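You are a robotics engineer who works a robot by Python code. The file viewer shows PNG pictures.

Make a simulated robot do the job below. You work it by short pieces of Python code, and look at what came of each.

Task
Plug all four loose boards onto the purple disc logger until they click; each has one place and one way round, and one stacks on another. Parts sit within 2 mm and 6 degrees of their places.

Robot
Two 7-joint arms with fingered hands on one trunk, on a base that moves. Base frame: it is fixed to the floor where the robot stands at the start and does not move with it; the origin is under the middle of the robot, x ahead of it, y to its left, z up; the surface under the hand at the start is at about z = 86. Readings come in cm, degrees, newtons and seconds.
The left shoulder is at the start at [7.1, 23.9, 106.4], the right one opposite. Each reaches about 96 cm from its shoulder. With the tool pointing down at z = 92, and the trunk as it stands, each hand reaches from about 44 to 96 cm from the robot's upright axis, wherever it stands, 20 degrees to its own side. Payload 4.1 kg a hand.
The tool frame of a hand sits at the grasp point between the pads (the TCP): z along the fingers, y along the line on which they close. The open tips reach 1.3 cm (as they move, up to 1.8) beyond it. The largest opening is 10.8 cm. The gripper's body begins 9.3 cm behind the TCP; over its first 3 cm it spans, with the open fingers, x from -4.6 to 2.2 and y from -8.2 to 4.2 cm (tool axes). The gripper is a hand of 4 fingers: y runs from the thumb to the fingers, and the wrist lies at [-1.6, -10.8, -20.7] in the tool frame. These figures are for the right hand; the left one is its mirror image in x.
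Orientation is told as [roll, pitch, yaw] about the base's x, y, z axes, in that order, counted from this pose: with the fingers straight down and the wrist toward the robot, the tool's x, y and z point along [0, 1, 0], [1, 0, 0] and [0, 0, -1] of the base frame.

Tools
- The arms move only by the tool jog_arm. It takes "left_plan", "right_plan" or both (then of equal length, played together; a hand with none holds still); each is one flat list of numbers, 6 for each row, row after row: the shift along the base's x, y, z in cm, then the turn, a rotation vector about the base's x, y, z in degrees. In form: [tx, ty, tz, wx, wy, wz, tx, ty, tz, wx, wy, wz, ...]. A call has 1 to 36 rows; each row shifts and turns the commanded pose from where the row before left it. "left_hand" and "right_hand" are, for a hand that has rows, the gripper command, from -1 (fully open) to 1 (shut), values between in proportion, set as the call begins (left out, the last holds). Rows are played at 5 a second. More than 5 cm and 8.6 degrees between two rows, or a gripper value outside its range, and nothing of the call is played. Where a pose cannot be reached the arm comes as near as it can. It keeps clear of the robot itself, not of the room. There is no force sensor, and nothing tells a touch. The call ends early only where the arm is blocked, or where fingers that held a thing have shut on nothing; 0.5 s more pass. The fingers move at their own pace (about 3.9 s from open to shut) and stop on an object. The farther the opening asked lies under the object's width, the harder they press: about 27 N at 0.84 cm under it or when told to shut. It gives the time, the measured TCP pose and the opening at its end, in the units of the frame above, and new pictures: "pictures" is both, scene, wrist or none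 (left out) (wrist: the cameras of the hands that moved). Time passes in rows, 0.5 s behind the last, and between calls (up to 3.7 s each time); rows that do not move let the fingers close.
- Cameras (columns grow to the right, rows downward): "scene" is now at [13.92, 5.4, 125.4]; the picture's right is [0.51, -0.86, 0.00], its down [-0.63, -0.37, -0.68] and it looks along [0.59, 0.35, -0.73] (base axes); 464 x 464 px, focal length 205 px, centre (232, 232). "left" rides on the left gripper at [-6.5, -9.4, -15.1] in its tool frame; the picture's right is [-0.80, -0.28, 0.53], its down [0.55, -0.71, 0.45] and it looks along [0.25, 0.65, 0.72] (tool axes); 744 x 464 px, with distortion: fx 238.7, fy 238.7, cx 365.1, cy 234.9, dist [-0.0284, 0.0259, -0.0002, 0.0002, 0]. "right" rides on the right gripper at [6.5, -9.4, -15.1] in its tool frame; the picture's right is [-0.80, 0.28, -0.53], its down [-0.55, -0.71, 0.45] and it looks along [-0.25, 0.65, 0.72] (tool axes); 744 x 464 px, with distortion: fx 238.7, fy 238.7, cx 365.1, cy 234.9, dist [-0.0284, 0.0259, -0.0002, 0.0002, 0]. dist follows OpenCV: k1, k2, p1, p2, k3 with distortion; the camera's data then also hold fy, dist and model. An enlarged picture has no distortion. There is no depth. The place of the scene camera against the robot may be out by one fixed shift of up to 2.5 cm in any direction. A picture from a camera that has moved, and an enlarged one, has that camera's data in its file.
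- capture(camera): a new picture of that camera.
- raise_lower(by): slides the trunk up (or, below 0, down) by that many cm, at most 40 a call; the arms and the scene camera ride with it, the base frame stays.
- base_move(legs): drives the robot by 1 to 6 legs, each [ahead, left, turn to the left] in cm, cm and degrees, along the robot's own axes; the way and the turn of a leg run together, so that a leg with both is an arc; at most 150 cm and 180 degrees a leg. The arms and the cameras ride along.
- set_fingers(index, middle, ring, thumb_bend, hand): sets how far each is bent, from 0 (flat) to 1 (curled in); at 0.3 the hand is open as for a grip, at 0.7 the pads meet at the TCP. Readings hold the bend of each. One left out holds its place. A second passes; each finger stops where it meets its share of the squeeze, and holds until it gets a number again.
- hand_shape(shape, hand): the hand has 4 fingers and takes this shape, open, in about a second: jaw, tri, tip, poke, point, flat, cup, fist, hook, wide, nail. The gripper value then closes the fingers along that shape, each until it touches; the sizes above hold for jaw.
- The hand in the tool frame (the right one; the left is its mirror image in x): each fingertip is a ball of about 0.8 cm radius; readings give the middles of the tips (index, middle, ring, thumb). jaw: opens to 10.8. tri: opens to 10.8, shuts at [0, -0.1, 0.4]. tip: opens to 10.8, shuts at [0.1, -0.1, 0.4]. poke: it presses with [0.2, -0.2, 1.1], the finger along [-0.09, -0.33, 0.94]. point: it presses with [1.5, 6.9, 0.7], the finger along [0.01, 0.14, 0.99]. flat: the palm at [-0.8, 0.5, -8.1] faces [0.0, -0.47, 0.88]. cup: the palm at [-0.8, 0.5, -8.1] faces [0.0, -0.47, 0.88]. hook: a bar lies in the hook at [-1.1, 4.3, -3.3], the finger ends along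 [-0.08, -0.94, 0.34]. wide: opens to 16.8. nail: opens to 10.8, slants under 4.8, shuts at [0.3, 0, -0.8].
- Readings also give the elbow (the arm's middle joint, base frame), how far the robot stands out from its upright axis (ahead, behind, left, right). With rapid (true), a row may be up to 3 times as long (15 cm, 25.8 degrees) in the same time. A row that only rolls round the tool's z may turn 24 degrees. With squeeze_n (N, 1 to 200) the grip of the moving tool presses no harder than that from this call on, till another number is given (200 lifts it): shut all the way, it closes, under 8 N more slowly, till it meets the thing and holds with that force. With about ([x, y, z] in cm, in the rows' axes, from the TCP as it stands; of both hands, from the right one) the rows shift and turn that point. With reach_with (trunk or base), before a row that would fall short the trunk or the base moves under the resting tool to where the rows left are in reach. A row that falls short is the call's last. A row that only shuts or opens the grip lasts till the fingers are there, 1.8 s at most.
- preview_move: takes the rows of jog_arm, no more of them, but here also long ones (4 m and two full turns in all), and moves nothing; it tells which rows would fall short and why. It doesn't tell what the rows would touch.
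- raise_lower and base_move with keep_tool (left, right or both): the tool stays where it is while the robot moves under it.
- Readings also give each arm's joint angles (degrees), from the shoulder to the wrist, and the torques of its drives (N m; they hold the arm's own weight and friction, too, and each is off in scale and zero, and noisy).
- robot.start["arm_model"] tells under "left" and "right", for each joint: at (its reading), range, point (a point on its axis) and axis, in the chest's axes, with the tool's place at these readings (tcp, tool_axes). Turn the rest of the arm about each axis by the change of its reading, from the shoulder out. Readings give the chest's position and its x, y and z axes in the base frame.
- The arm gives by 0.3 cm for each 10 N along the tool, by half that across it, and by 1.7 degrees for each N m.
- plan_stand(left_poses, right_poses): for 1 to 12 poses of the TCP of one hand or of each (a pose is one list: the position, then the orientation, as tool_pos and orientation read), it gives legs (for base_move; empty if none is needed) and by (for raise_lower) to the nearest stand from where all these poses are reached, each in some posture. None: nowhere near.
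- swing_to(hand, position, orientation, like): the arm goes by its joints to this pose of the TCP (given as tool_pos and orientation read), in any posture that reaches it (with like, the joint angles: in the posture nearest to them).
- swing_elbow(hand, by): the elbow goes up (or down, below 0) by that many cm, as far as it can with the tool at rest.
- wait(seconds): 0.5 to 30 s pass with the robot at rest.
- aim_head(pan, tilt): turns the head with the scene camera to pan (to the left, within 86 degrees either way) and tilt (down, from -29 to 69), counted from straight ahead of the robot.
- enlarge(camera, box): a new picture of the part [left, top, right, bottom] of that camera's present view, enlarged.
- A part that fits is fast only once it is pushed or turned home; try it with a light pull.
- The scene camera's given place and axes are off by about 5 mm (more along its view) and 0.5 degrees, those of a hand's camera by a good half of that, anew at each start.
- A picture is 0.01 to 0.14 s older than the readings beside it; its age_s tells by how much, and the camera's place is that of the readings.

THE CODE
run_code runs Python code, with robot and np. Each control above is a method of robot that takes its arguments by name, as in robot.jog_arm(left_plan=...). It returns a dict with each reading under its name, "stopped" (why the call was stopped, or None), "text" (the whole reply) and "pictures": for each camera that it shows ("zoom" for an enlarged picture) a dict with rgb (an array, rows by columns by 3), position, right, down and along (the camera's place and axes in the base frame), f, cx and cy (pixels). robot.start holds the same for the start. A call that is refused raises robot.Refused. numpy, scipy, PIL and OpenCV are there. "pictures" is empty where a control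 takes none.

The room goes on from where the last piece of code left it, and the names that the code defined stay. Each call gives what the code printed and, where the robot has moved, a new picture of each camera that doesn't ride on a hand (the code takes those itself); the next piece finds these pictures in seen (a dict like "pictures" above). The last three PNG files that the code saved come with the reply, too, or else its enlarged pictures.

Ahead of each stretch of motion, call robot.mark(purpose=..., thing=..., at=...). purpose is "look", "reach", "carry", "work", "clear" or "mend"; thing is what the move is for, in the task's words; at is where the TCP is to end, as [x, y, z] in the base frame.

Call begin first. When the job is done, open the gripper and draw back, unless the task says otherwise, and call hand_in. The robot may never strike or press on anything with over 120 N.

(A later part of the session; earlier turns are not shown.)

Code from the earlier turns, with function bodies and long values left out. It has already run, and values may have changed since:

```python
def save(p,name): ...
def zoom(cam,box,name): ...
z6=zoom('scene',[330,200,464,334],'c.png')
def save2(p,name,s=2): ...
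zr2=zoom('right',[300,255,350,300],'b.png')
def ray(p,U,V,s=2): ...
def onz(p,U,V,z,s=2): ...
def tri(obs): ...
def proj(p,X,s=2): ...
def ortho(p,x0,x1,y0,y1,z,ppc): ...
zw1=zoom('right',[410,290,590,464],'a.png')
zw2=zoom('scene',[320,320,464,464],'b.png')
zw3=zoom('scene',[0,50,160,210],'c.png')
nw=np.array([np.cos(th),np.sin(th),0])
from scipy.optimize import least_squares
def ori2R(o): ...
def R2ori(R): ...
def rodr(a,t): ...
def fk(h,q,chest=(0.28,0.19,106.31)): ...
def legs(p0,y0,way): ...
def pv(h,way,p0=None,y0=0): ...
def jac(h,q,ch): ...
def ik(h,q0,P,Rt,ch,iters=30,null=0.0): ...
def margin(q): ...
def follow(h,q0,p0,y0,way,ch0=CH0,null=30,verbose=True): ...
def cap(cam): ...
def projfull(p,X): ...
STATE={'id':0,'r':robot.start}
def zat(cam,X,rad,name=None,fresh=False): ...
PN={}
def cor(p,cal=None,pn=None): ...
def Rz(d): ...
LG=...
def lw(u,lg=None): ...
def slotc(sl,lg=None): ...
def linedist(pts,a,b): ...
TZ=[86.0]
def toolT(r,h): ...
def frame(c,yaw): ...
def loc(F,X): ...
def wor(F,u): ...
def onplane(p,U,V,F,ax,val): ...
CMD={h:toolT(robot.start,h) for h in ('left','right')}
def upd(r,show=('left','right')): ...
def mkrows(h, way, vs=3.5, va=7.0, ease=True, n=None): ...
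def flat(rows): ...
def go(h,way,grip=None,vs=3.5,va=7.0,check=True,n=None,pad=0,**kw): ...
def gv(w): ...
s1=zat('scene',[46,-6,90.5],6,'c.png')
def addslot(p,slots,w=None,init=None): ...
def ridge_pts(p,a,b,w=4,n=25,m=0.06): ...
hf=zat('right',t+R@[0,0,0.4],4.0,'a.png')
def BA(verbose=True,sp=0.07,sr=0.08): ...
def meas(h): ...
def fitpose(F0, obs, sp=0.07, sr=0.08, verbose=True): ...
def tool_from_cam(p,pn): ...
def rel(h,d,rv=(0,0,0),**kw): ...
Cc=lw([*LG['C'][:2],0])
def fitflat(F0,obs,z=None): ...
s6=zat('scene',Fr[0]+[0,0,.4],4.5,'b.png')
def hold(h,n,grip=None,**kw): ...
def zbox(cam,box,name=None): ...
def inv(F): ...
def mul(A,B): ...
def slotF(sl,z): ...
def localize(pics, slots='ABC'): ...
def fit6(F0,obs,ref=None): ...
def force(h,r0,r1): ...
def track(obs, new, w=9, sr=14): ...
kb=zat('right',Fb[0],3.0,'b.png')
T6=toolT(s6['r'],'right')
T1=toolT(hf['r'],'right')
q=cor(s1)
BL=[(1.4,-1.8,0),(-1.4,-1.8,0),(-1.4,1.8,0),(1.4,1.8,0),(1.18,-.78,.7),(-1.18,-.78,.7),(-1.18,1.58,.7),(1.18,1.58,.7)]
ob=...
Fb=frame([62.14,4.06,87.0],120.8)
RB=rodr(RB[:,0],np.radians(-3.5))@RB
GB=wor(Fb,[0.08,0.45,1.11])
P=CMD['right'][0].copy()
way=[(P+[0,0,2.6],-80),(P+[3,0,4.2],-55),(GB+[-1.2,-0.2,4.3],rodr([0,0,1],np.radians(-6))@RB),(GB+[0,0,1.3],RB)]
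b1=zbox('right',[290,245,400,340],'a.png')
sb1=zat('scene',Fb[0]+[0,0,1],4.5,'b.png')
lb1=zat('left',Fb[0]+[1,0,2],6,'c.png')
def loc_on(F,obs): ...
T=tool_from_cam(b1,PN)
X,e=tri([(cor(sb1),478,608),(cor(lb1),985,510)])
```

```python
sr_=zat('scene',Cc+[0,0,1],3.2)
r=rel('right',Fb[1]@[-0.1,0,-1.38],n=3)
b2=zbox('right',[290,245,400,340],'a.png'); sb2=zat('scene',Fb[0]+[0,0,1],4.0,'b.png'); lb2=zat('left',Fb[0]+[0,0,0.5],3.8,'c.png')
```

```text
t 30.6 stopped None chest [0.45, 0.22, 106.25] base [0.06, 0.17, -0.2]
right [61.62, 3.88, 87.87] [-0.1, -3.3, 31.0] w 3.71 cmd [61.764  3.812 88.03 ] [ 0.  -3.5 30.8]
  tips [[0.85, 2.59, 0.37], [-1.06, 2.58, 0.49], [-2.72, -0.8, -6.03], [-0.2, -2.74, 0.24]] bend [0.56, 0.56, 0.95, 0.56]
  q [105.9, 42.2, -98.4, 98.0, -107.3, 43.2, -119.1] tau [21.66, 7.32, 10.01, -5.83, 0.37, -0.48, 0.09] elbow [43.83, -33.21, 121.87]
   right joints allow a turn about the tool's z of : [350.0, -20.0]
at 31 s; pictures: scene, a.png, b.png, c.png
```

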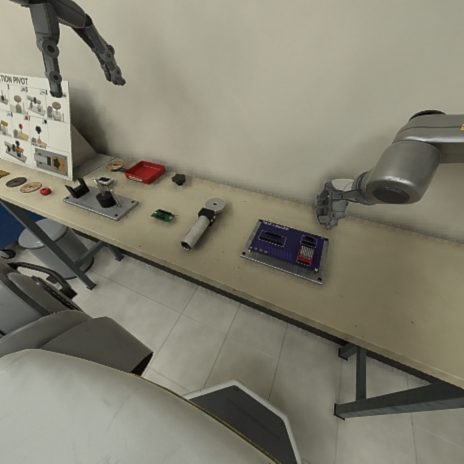

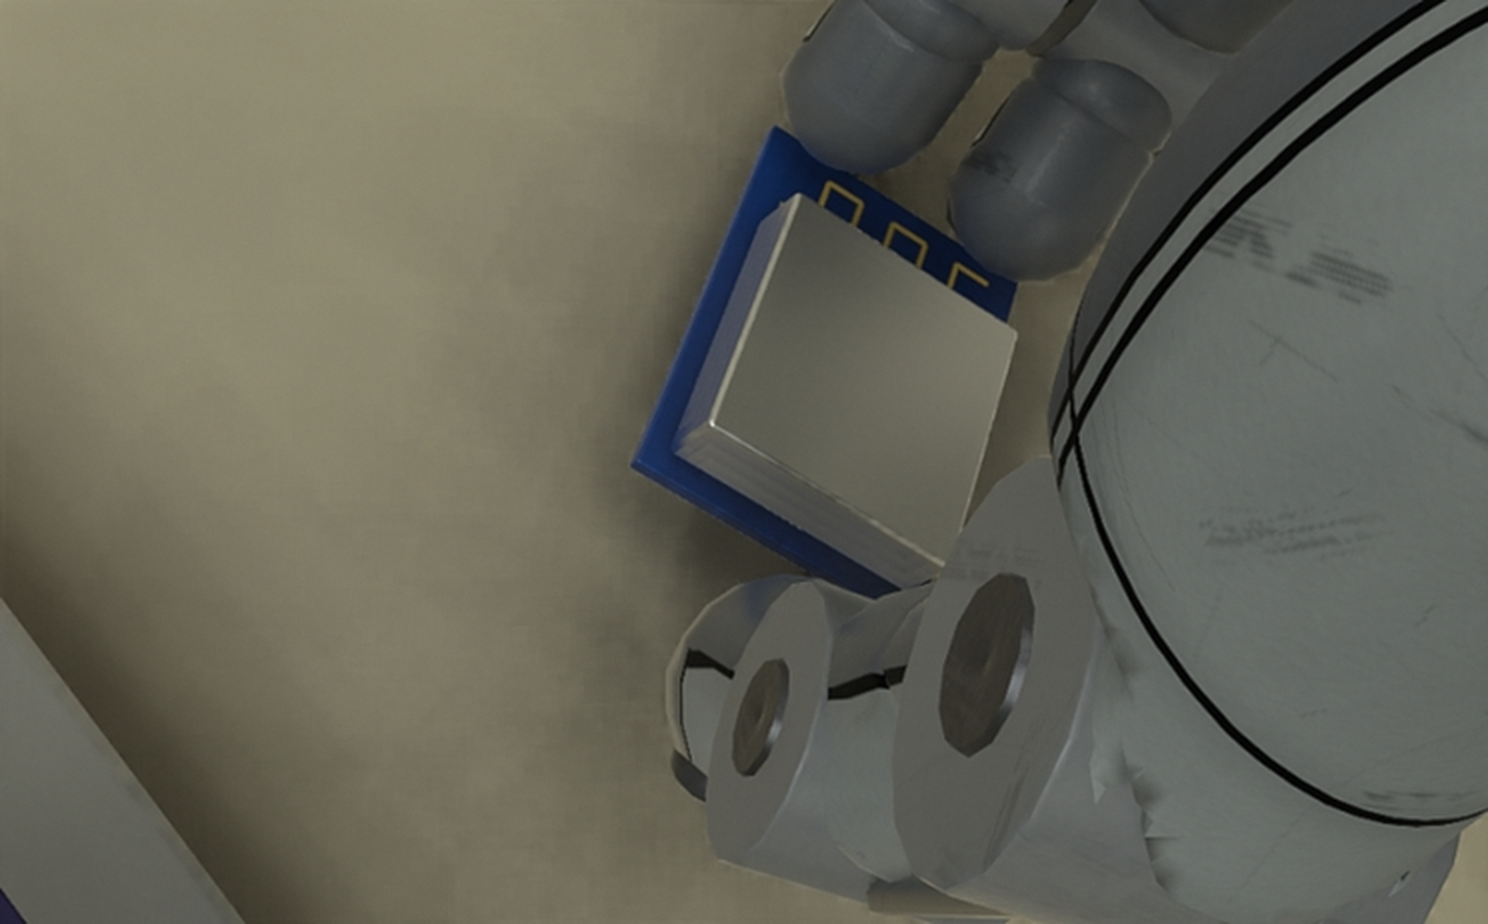

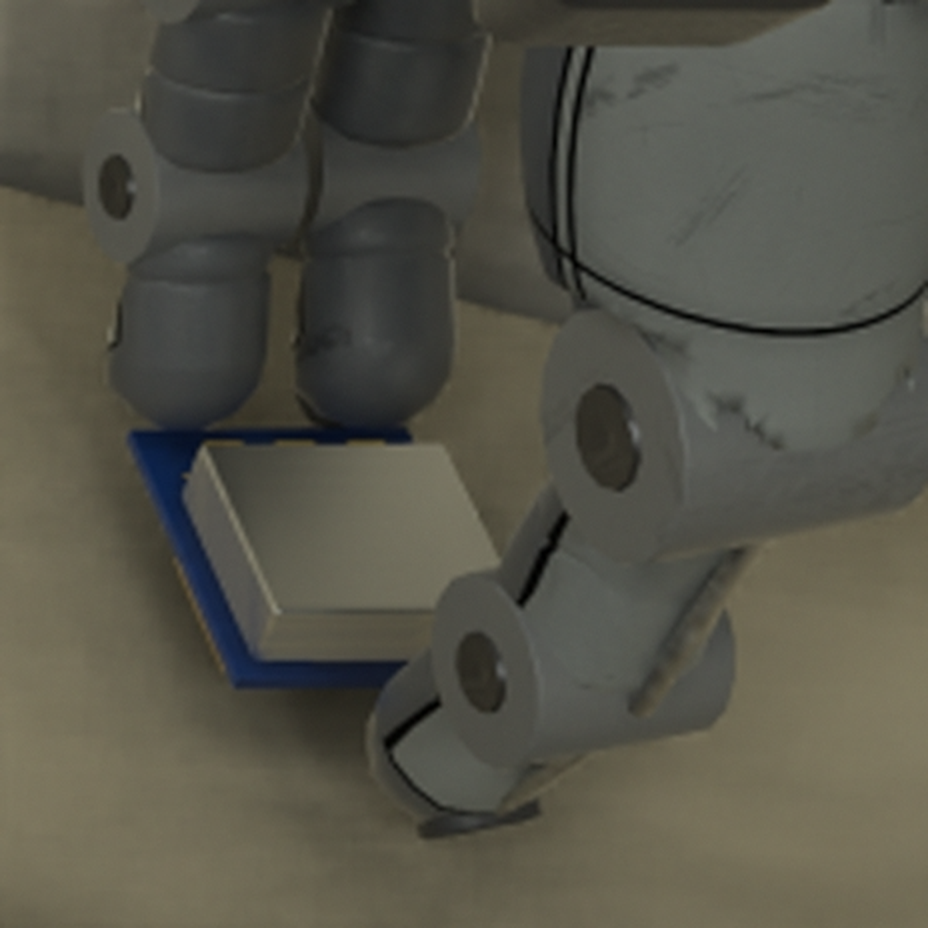

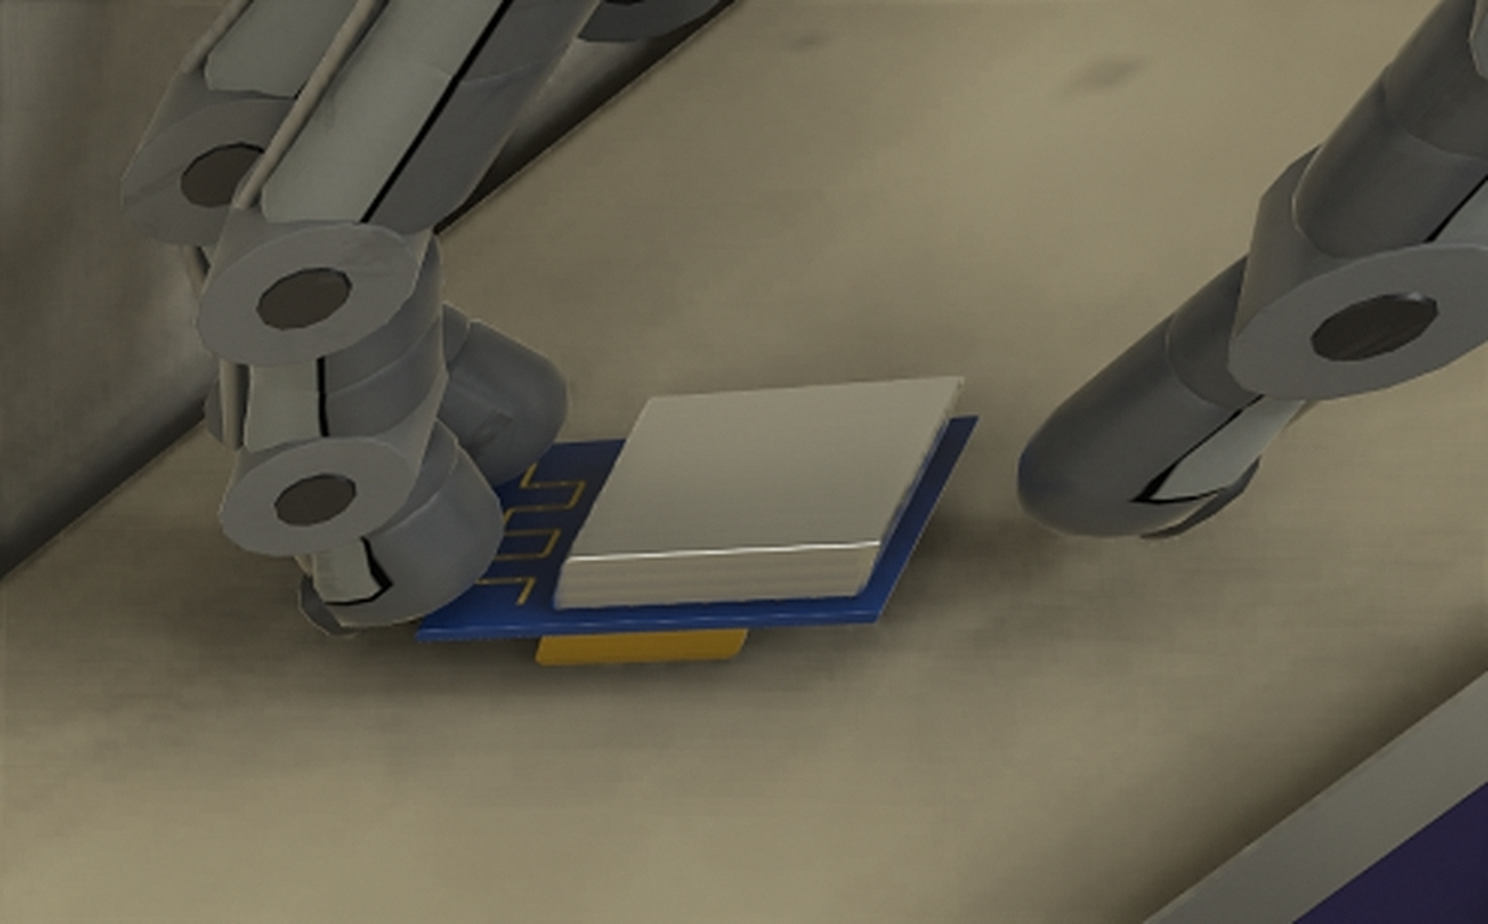

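```python
loc_on(Fb,[(b2,BL[i],*u) for i,u in {0:(776,125),3:(632,462),4:(798,193),5:(1018,333),7:(711,423)}.items()])
loc_on(Fb,[(sb2,BL[i],*u) for i,u in {0:(129,432),1:(409,428),3:(235,682),4:(203,444),5:(444,444),7:(277,612)}.items()])
loc_on(Fb,[(lb2,BL[i],*u) for i,u in {0:(418,634),2:(979,416),3:(878,615),4:(566,560),5:(650,398),6:(965,376),7:(880,543)}.items()])
T=tool_from_cam(b2,PN); print(T[0],R2ori(T[1])); print(loc(Fb,wor(T,[[.9,2.6,.42],[-.97,2.6,.42],[-.15,-2.7,.3]])))
for a,b,c in [((863,92),(187,358),(405,535)),((1030,200),(375,357),(472,402))]:
    X,e=tri([(cor(b2),*a),(cor(sb2),*b),(cor(lb2),*c)]); print(loc(Fb,X),e)
```

```text
('right', 17) [-0.049  0.019  0.038  0.031 -0.056 -0.055] [-2.4 -0.8  3.3  0.5  1.2 -0.3 -0.7 -0.5 -1.6  1. ]
('scene', 17) [ 0.053 -0.021  0.074 -0.015 -0.04  -0.03 ] [ 0.4 -1.7 -1.   0.4  2.9 -1.4 -0.2  2.3 -1.5  0.6 -0.5 -0.1]
('left', 17) [ 0.016 -0.023  0.006  0.007 -0.005  0.021] [-1.5 -1.2  0.7  0.7  1.7 -1.3  0.7 -0.5  0.7  0.6 -1.1  0.8 -1.2  0.9]
[61.772  3.803 87.869] [ 0.007 -3.233 30.958]
[[ 0.875 -2.169  0.596]
 [-0.995 -2.174  0.596]
 [-0.19   3.127  0.417]]
[ 0.91  -2.14   0.738] [0.0730997710703462, 0.06588529947542873, 0.13710323129003002]
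[-0.985 -2.147  0.765] [0.08611495009395616, 0.09955061861252155, 0.183356886887328]
at 31 s; pictures: none, as the robot has not moved
```

```python
for nm,o in [('thumb1',[(b1,761,717),(sb1,503,540),(lb1,1138,429)]),('thumb2',[(b2,761,717),(sb2,481,671),(lb2,1374,326)]),('dip1',[(sb1,173,107),(lb1,482,544)]),('dip2',[(sb2,116,185),(lb2,315,500)])]:
    X,e=tri([(cor(p),U,V) for p,U,V in o]); print(nm,loc(Fb,X),np.round(e,3))
def sphere(obs,X0,r0=None):
    rays=[ray(cor(p),U,V) for p,pts in obs for U,V in pts]
    s=least_squares(lambda x:[np.linalg.norm(np.cross(x[:3]-o,d))-(r0 or x[3]) for o,d in rays],np.r_[X0,0.75]); return s.x,s.fun.round(2)
x,e=sphere([(b2,[(783,80),(788,120),(812,155),(862,174),(915,153)]),(sb2,[(109,365),(125,403),(160,427),(190,431),(235,417),(262,378),(267,350)]),(lb2,[(503,520),(492,565),(455,602),(410,622)])],wor(Fb,[.9,-2.1,.7])); print(loc(Fb,x[:3]),x[3],e)
x,e=sphere([(b2,[(949,190),(958,240),(990,272),(1030,282),(1075,269)]),(sb2,[(297,360),(345,425),(378,430),(420,416),(448,380),(454,350)]),(lb2,[(555,360),(568,395),(558,438),(520,476)])],wor(Fb,[-.9,-2.1,.7])); print(loc(Fb,x[:3]),x[3],e)
```

```text
thumb1 [1.012 4.321 4.066] [0.014 0.019 0.018]
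thumb2 [0.793 4.366 2.614] [0.005 0.003 0.004]
dip1 [ 2.099 -2.917  3.766] [0. 0.]
dip2 [ 1.9   -2.866  2.293] [0.001 0.001]
[ 0.945 -2.098  0.688] 0.7223605341175752 [ 0.01 -0.01 -0.01 -0.01 -0.02 -0.   -0.01 -0.01  0.    0.02  0.    0.02
 -0.01  0.01  0.02  0.01]
[-0.931 -2.098  0.692] 0.7246583144836464 [ 0.01  0.01 -0.   -0.01  0.   -0.02 -0.    0.01  0.01 -0.01 -0.    0.03
 -0.03 -0.    0.01]
at 31 s; pictures: none, as the robot has not moved
```

```python
r=rel('right',Fb[1]@[0.05,-0.03,0.09],grip=gv(1.7),squeeze_n=5,pad=5)
b3=zbox('right',[290,245,400,340],'a.png'); sb3=zat('scene',Fb[0]+[0,0,1],4.0,'b.png'); lb3=zat('left',Fb[0]+[0,0,0.5],3.8,'c.png')
```

```text
t 32.2 stopped None chest [0.44, 0.22, 106.25] base [0.06, 0.17, -0.2]
right [61.68, 3.84, 88.08] [0.1, -3.3, 30.9] w 2.59 cmd [61.764  3.871 88.12 ] [ 0.  -3.5 30.8]
  tips [[0.92, 1.83, 0.43], [-0.91, 2.16, 0.56], [-2.67, -0.71, -6.64], [-0.1, -2.02, 0.33]] bend [0.63, 0.59, 1.0, 0.6]
  q [106.1, 42.2, -98.3, 97.9, -107.1, 43.3, -119.3] tau [21.76, 7.38, 10.13, -5.56, 0.45, -0.54, 0.13] elbow [44.12, -33.09, 121.97]
   right joints allow a turn about the tool's z of : [350.0, -20.0]
at 32 s; pictures: scene, a.png, b.png, c.png
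```

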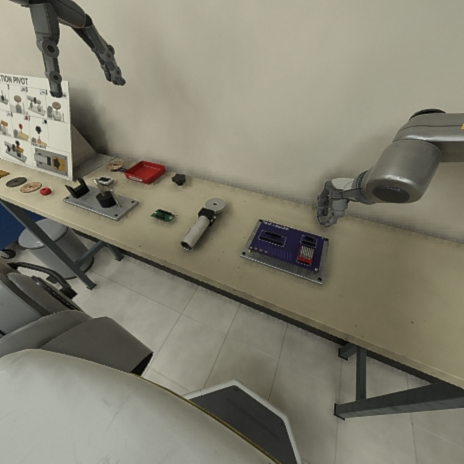

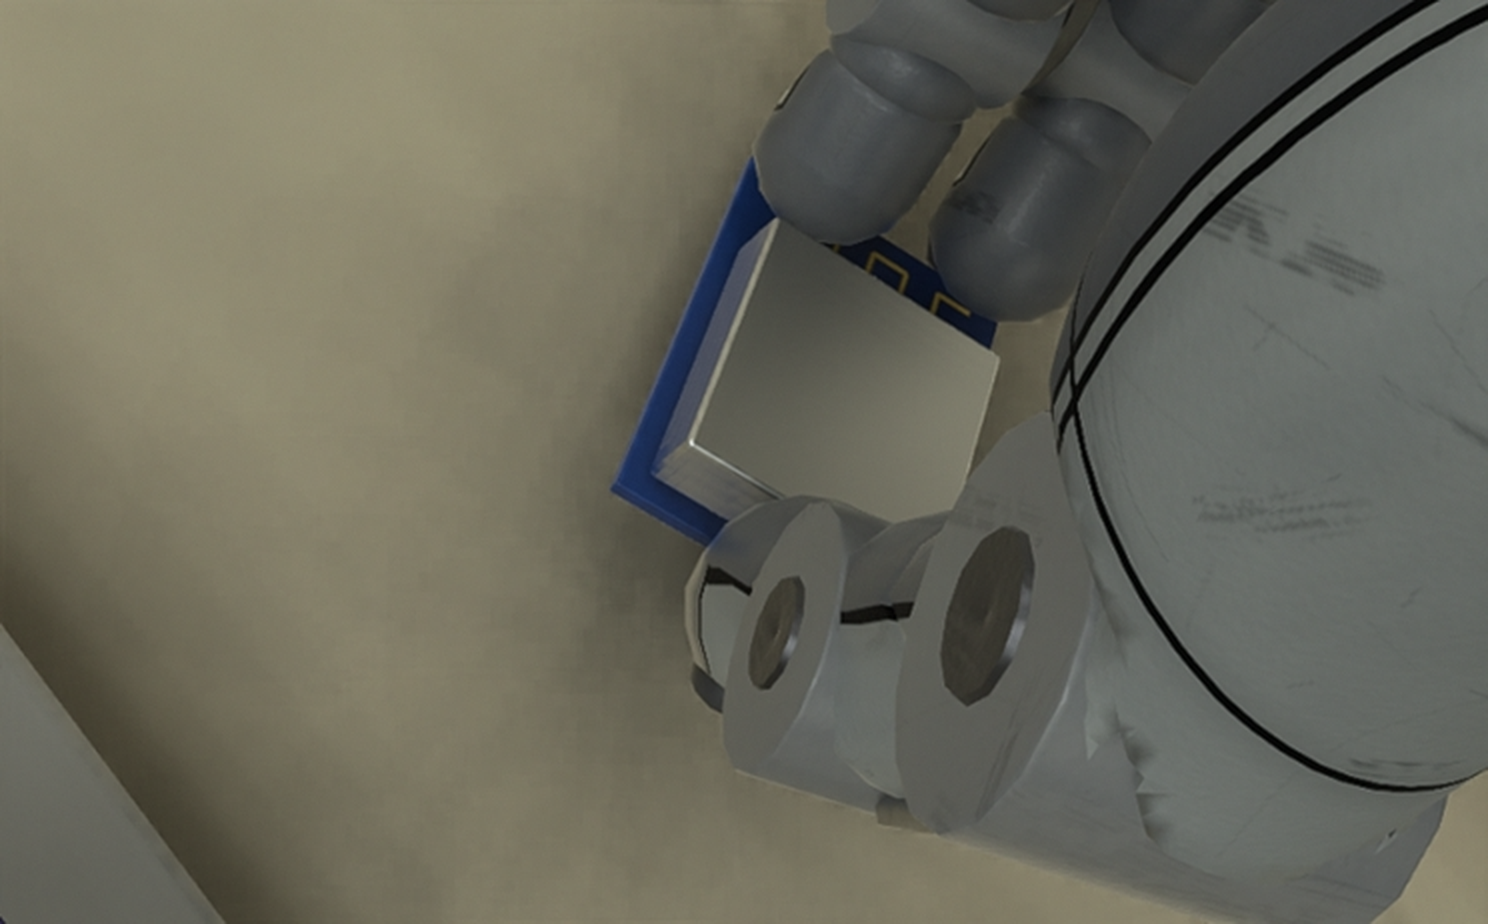

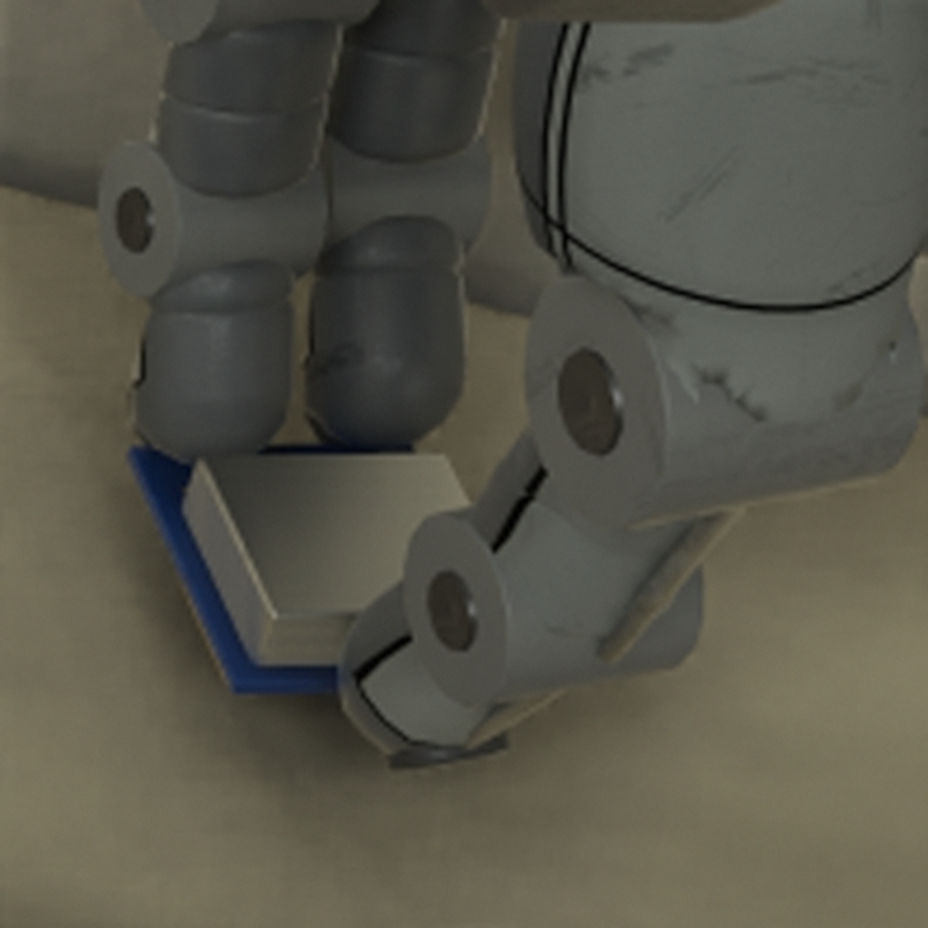

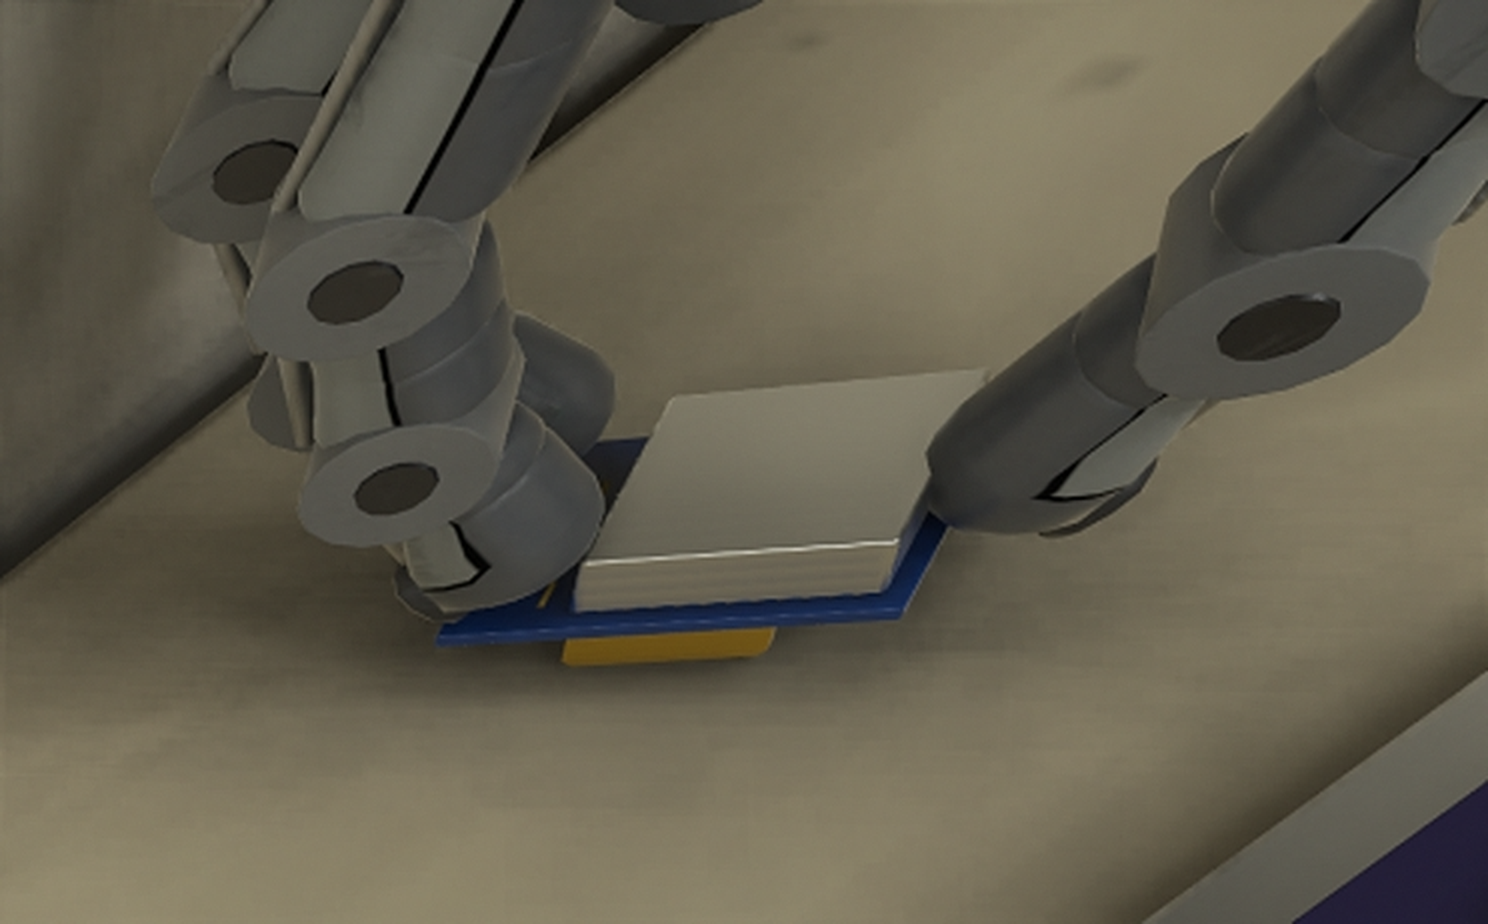

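```python
r=hold('right',2)
b4=zbox('right',[290,245,400,340],'a.png'); sb4=zat('scene',Fb[0]+[0,0,1],4.0,'b.png'); lb4=zat('left',Fb[0]+[0,0,0.5],3.8,'c.png')
```

```text
t 32.7 stopped None chest [0.44, 0.22, 106.25] base [0.06, 0.17, -0.2]
right [61.68, 3.84, 88.08] [0.1, -3.3, 30.9] w 2.59 cmd [61.764  3.871 88.12 ] [ 0.  -3.5 30.8]
  tips [[0.92, 1.83, 0.43], [-0.91, 2.16, 0.56], [-2.66, -0.6, -6.9], [-0.1, -2.02, 0.33]] bend [0.63, 0.59, 1.0, 0.6]
  q [106.1, 42.2, -98.3, 97.9, -107.1, 43.3, -119.3] tau [21.71, 7.43, 10.34, -4.95, 0.43, -0.57, 0.15] elbow [44.12, -33.09, 121.97]
   right joints allow a turn about the tool's z of : [350.0, -20.0]
at 33 s; pictures: scene, a.png, b.png, c.png
```

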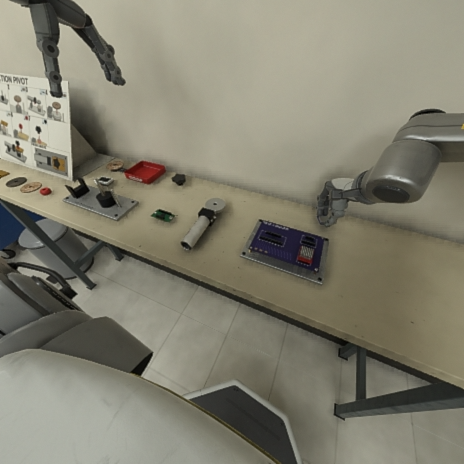

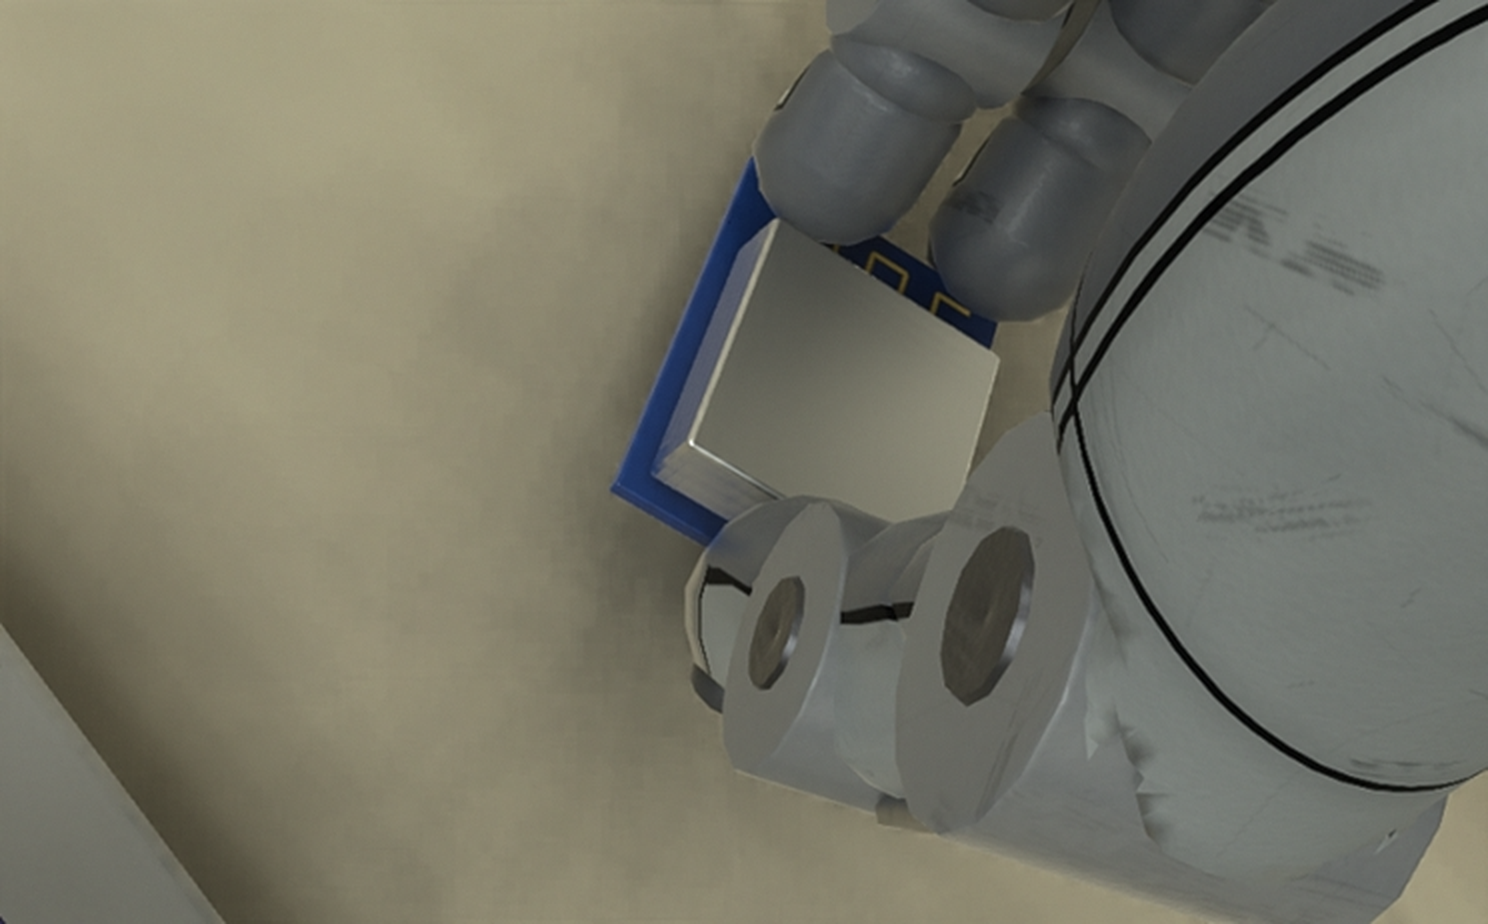

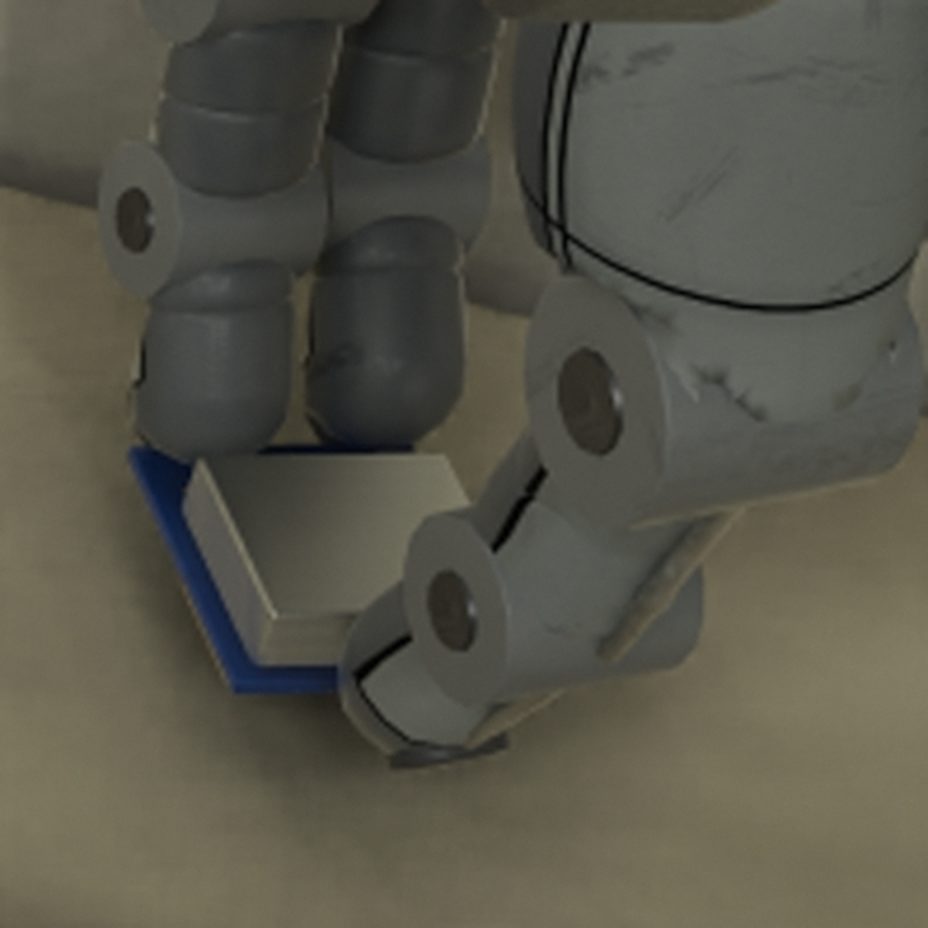

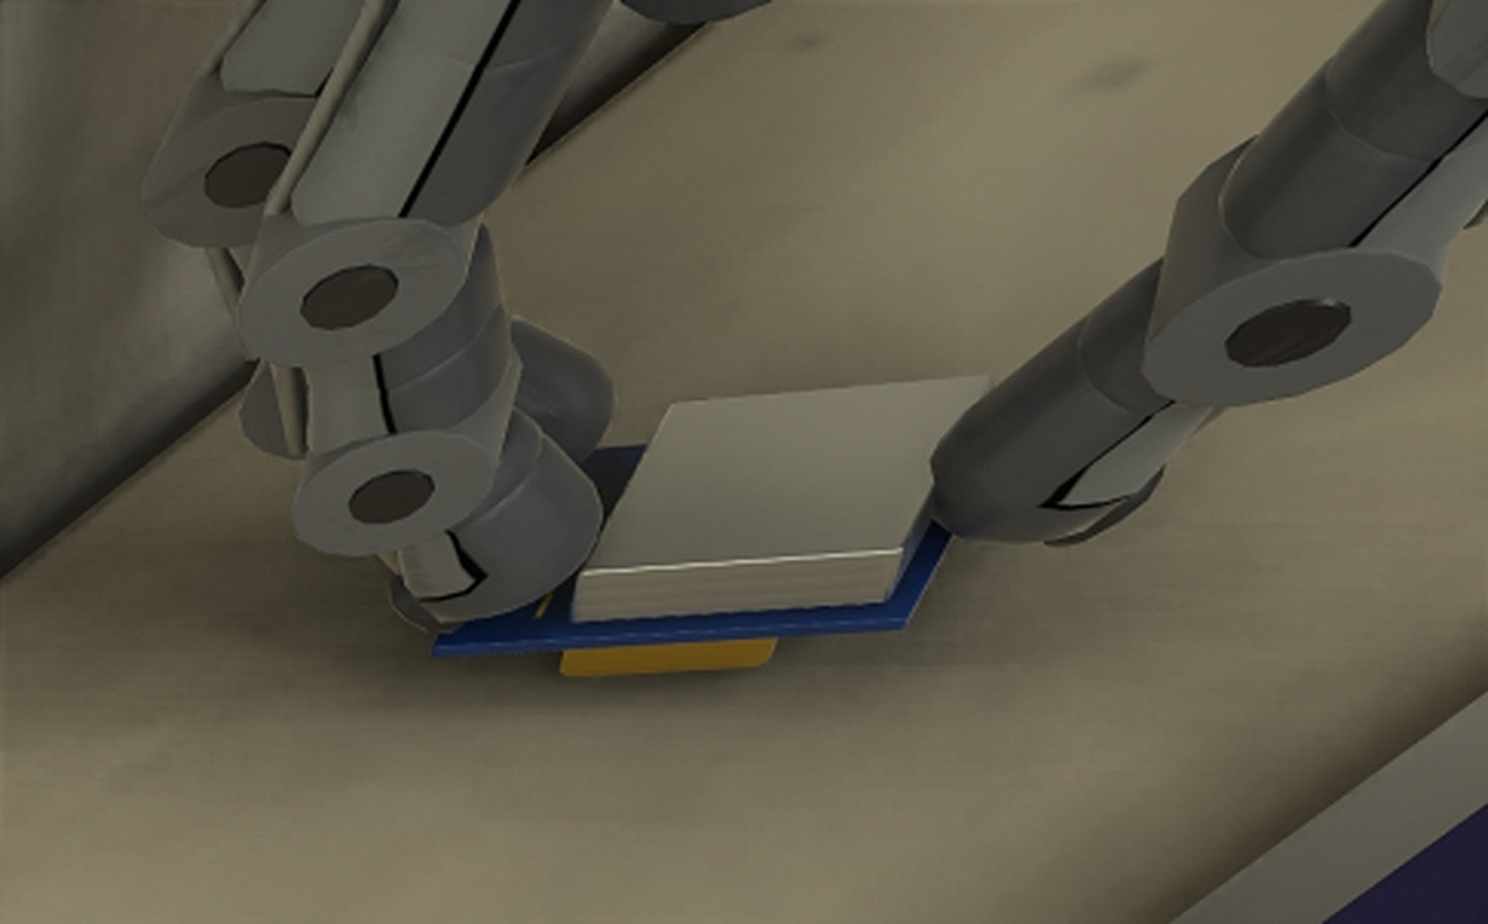

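```python
Bc=lw([*LG['B'][:2],0])
robot.mark(purpose='carry',thing='blue board',at=[float(v) for v in (Bc+[0,0.5,2.1]).round(1)])
r=rel('right',[0,0,0.17],pad=1)
b5=zbox('right',[290,245,400,340],'a.png'); sb5=zat('scene',Fb[0]+[0,0,1],4.0,'b.png'); lb5=zat('left',Fb[0]+[0,0,0.5],3.8,'c.png')
```

```text
t 33.2 stopped None chest [0.43, 0.22, 106.25] base [0.06, 0.17, -0.2]
right [61.68, 3.84, 88.28] [0.0, -3.4, 30.8] w 2.59 cmd [61.764  3.871 88.29 ] [ 0.  -3.5 30.8]
  tips [[0.92, 1.83, 0.43], [-0.91, 2.16, 0.56], [-2.66, -0.6, -6.9], [-0.1, -2.02, 0.33]] bend [0.63, 0.59, 1.0, 0.6]
  q [106.2, 42.3, -98.2, 98.1, -106.9, 43.4, -119.4] tau [21.46, 8.26, 10.08, -5.63, 0.52, -0.44, 0.11] elbow [43.5, -32.96, 122.27]
   right joints allow a turn about the tool's z of : [350.0, -20.0]
at 33 s; pictures: scene, a.png, b.png, c.png
```

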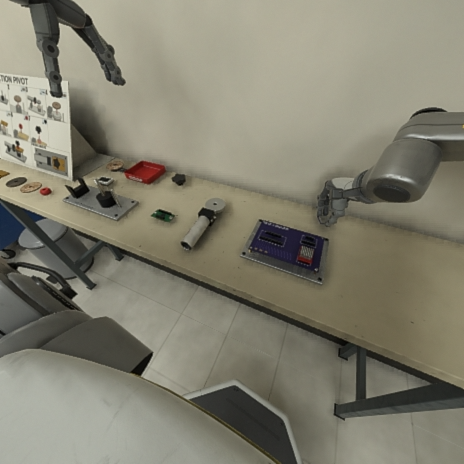

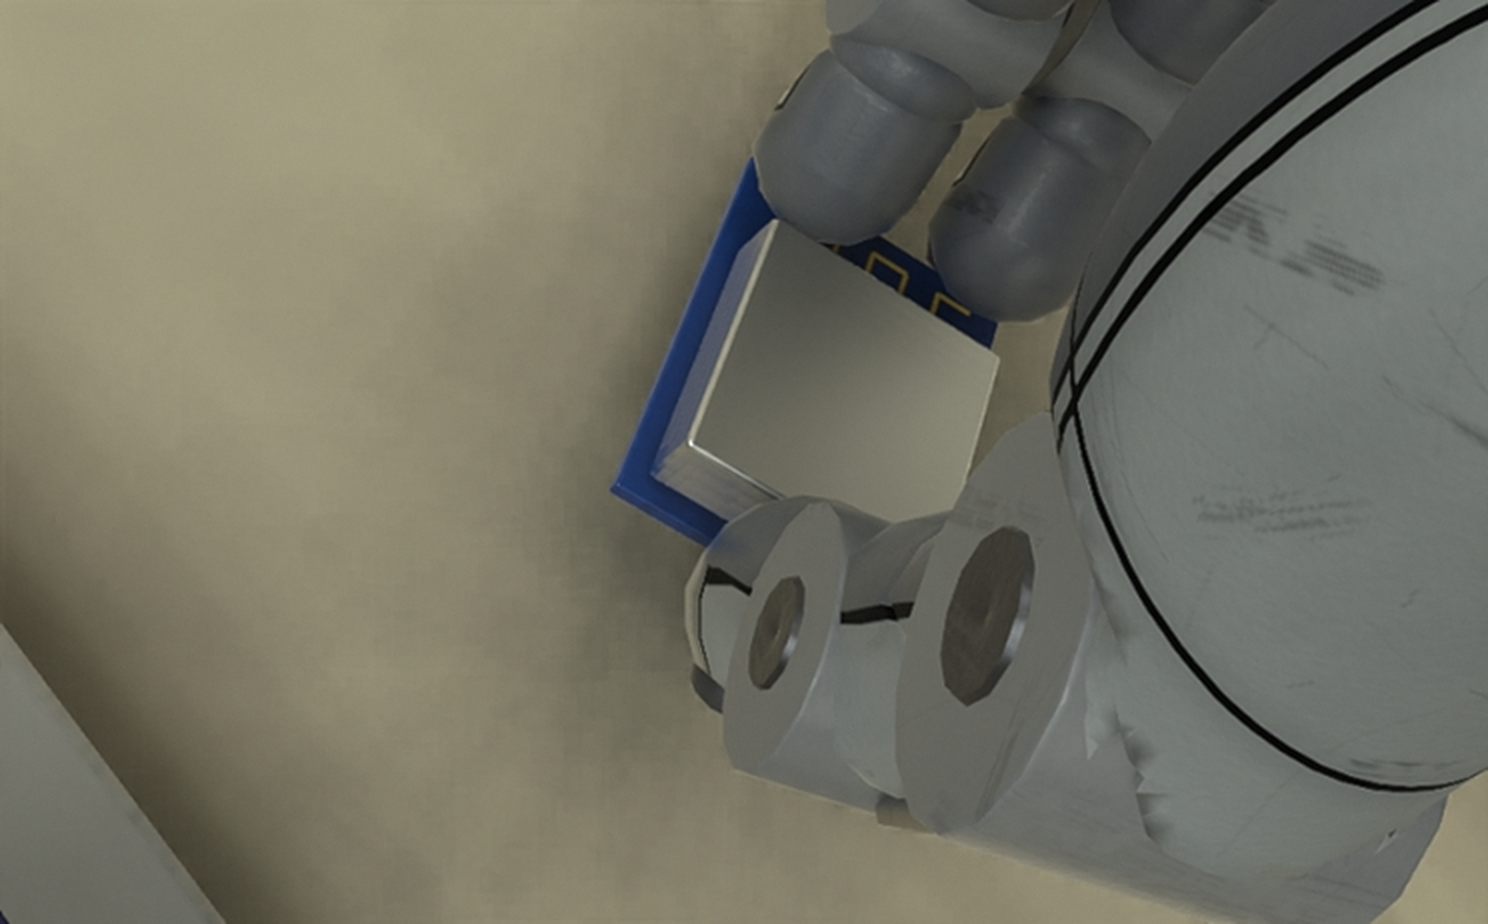

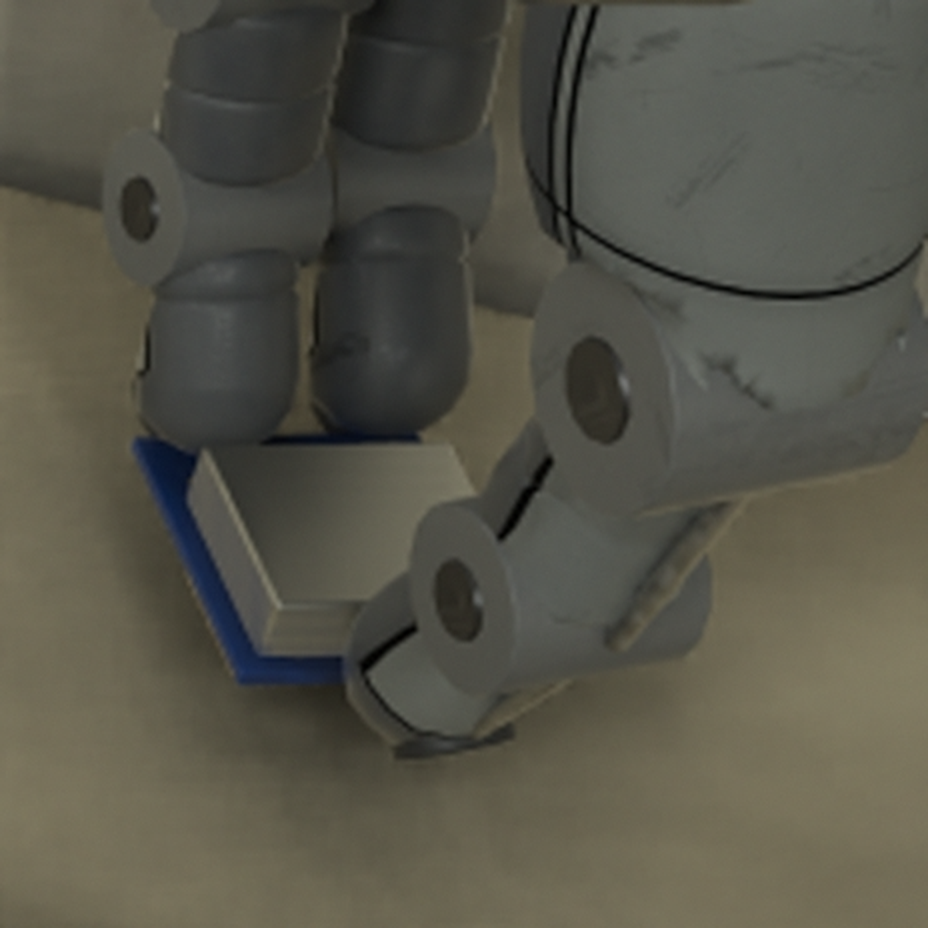

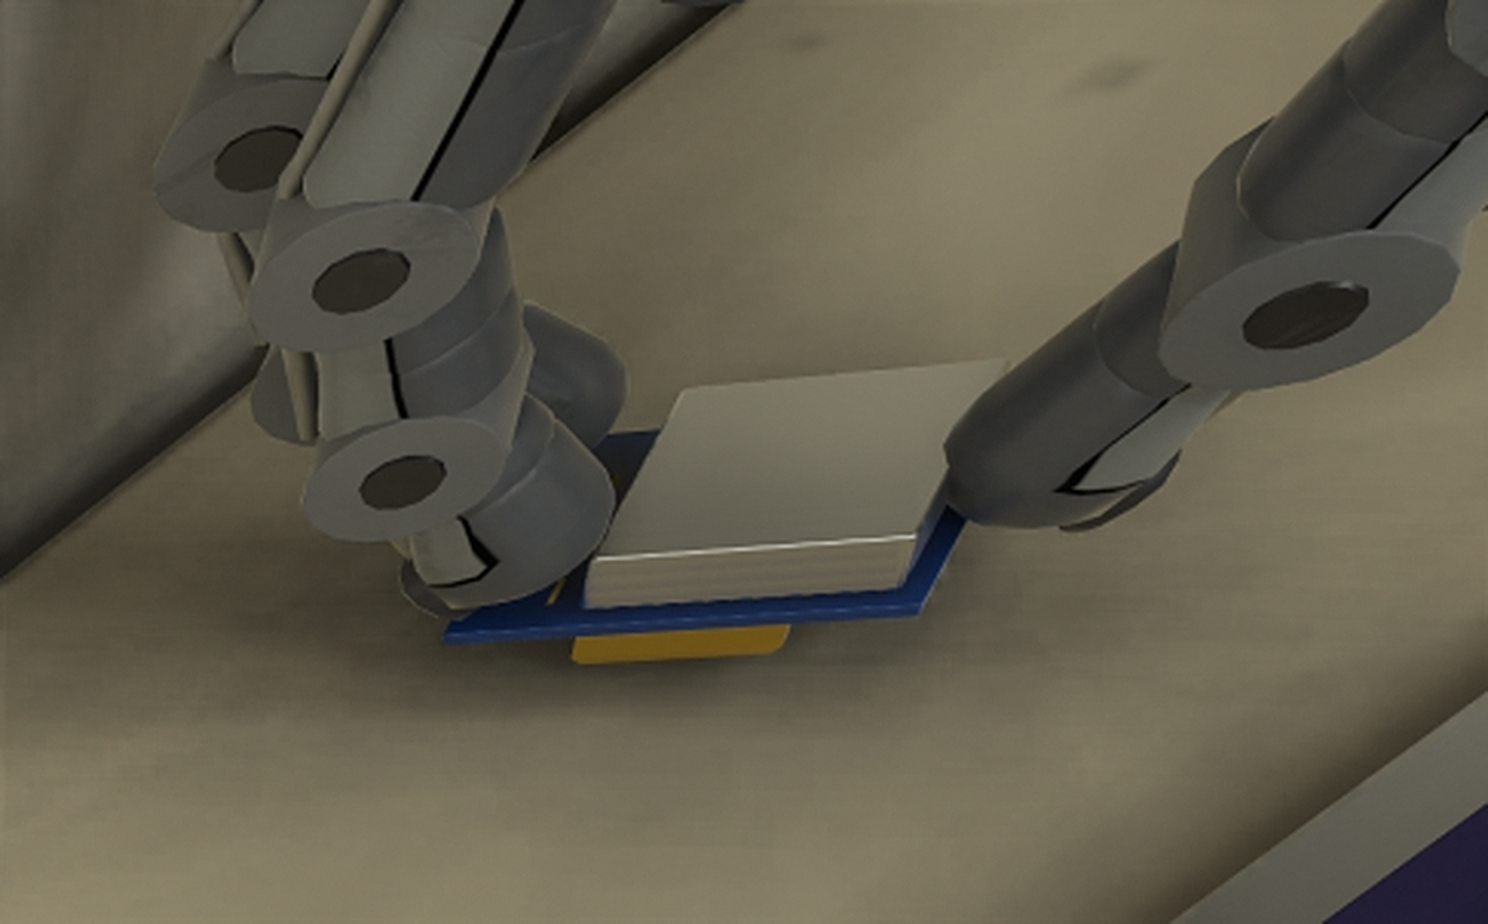

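```python
ob=[(b5,BL[i],*u) for i,u in {3:(613,485),4:(777,218),5:(1000,356),7:(692,441)}.items()]+[(sb5,BL[i],*u) for i,u in {0:(133,439),3:(241,679),4:(206,447),5:(448,445),7:(279,604)}.items()]+[(lb5,BL[i],*u) for i,u in {0:(444,638),3:(920,606),4:(596,559),5:(682,390),6:(1010,358),7:(915,537)}.items()]
PN[('scene',STATE['id'])]=PN[('scene',17)];PN[('left',STATE['id'])]=PN[('left',17)]
F=fit6(Fb,ob[4:],Fb); loc_on(F,ob[:4]); BT=mul(inv(tool_from_cam(b5,PN)),F); print(BT[0])
Tt=mul(slotF('B',2.0),inv(BT)); print(Tt[0],R2ori(Tt[1]))
r=rel('right',[-0.2,0,1.0],n=2)
b6=zbox('right',[290,245,400,340],'a.png')
print([(o[2]-p[2],o[3]-p[3]) for o,p in zip(track(ob[:4],{'right':b6}),ob[:4])])
```

```text
px [ 0.4 -0.6  1.9 -2.5 -1.4  1.1  0.6 -1.1 -0.   1.4 -1.  -1.   1.8  0.4
 -2.8  1.   2.5  0.4 -0.8  1.9  0.9 -0.5]
in ref [0.111 0.279 0.26 ] [ 2.858  1.471 -0.74 ]
('right', 20) [-0.019  0.094  0.023 -0.002 -0.007 -0.009] [ 2.8 -0.1  0.5 -1.6 -1.   0.3 -2.3  1.4]
[0.064 0.152 1.002]
[50.85   5.535 91.195] [  1.336  -6.231 -82.651]
t 34.0 stopped None chest [0.43, 0.22, 106.25] base [0.06, 0.17, -0.2]
right [61.43, 3.99, 89.31] [0.0, -3.4, 30.8] w 2.65 cmd [61.564  3.871 89.29 ] [ 0.  -3.5 30.8]
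  tips [[0.92, 1.83, 0.43], [-0.91, 2.17, 0.44], [-2.75, -0.59, -6.97], [-0.06, -2.07, 0.33]] bend [0.63, 0.6, 1.0, 0.6]
  q [106.9, 42.7, -97.8, 98.3, -105.8, 44.0, -119.9] tau [22.27, 8.29, 9.99, -5.56, 0.54, -0.37, 0.12] elbow [43.62, -33.32, 122.52]
   right joints allow a turn about the tool's z of : [350.0, -20.0]
[(-4.0, 11.0), (-3.0, 6.0), (-1.0, 6.0), (-4.0, 12.0)]
at 34 s; pictures: scene, a.png
```

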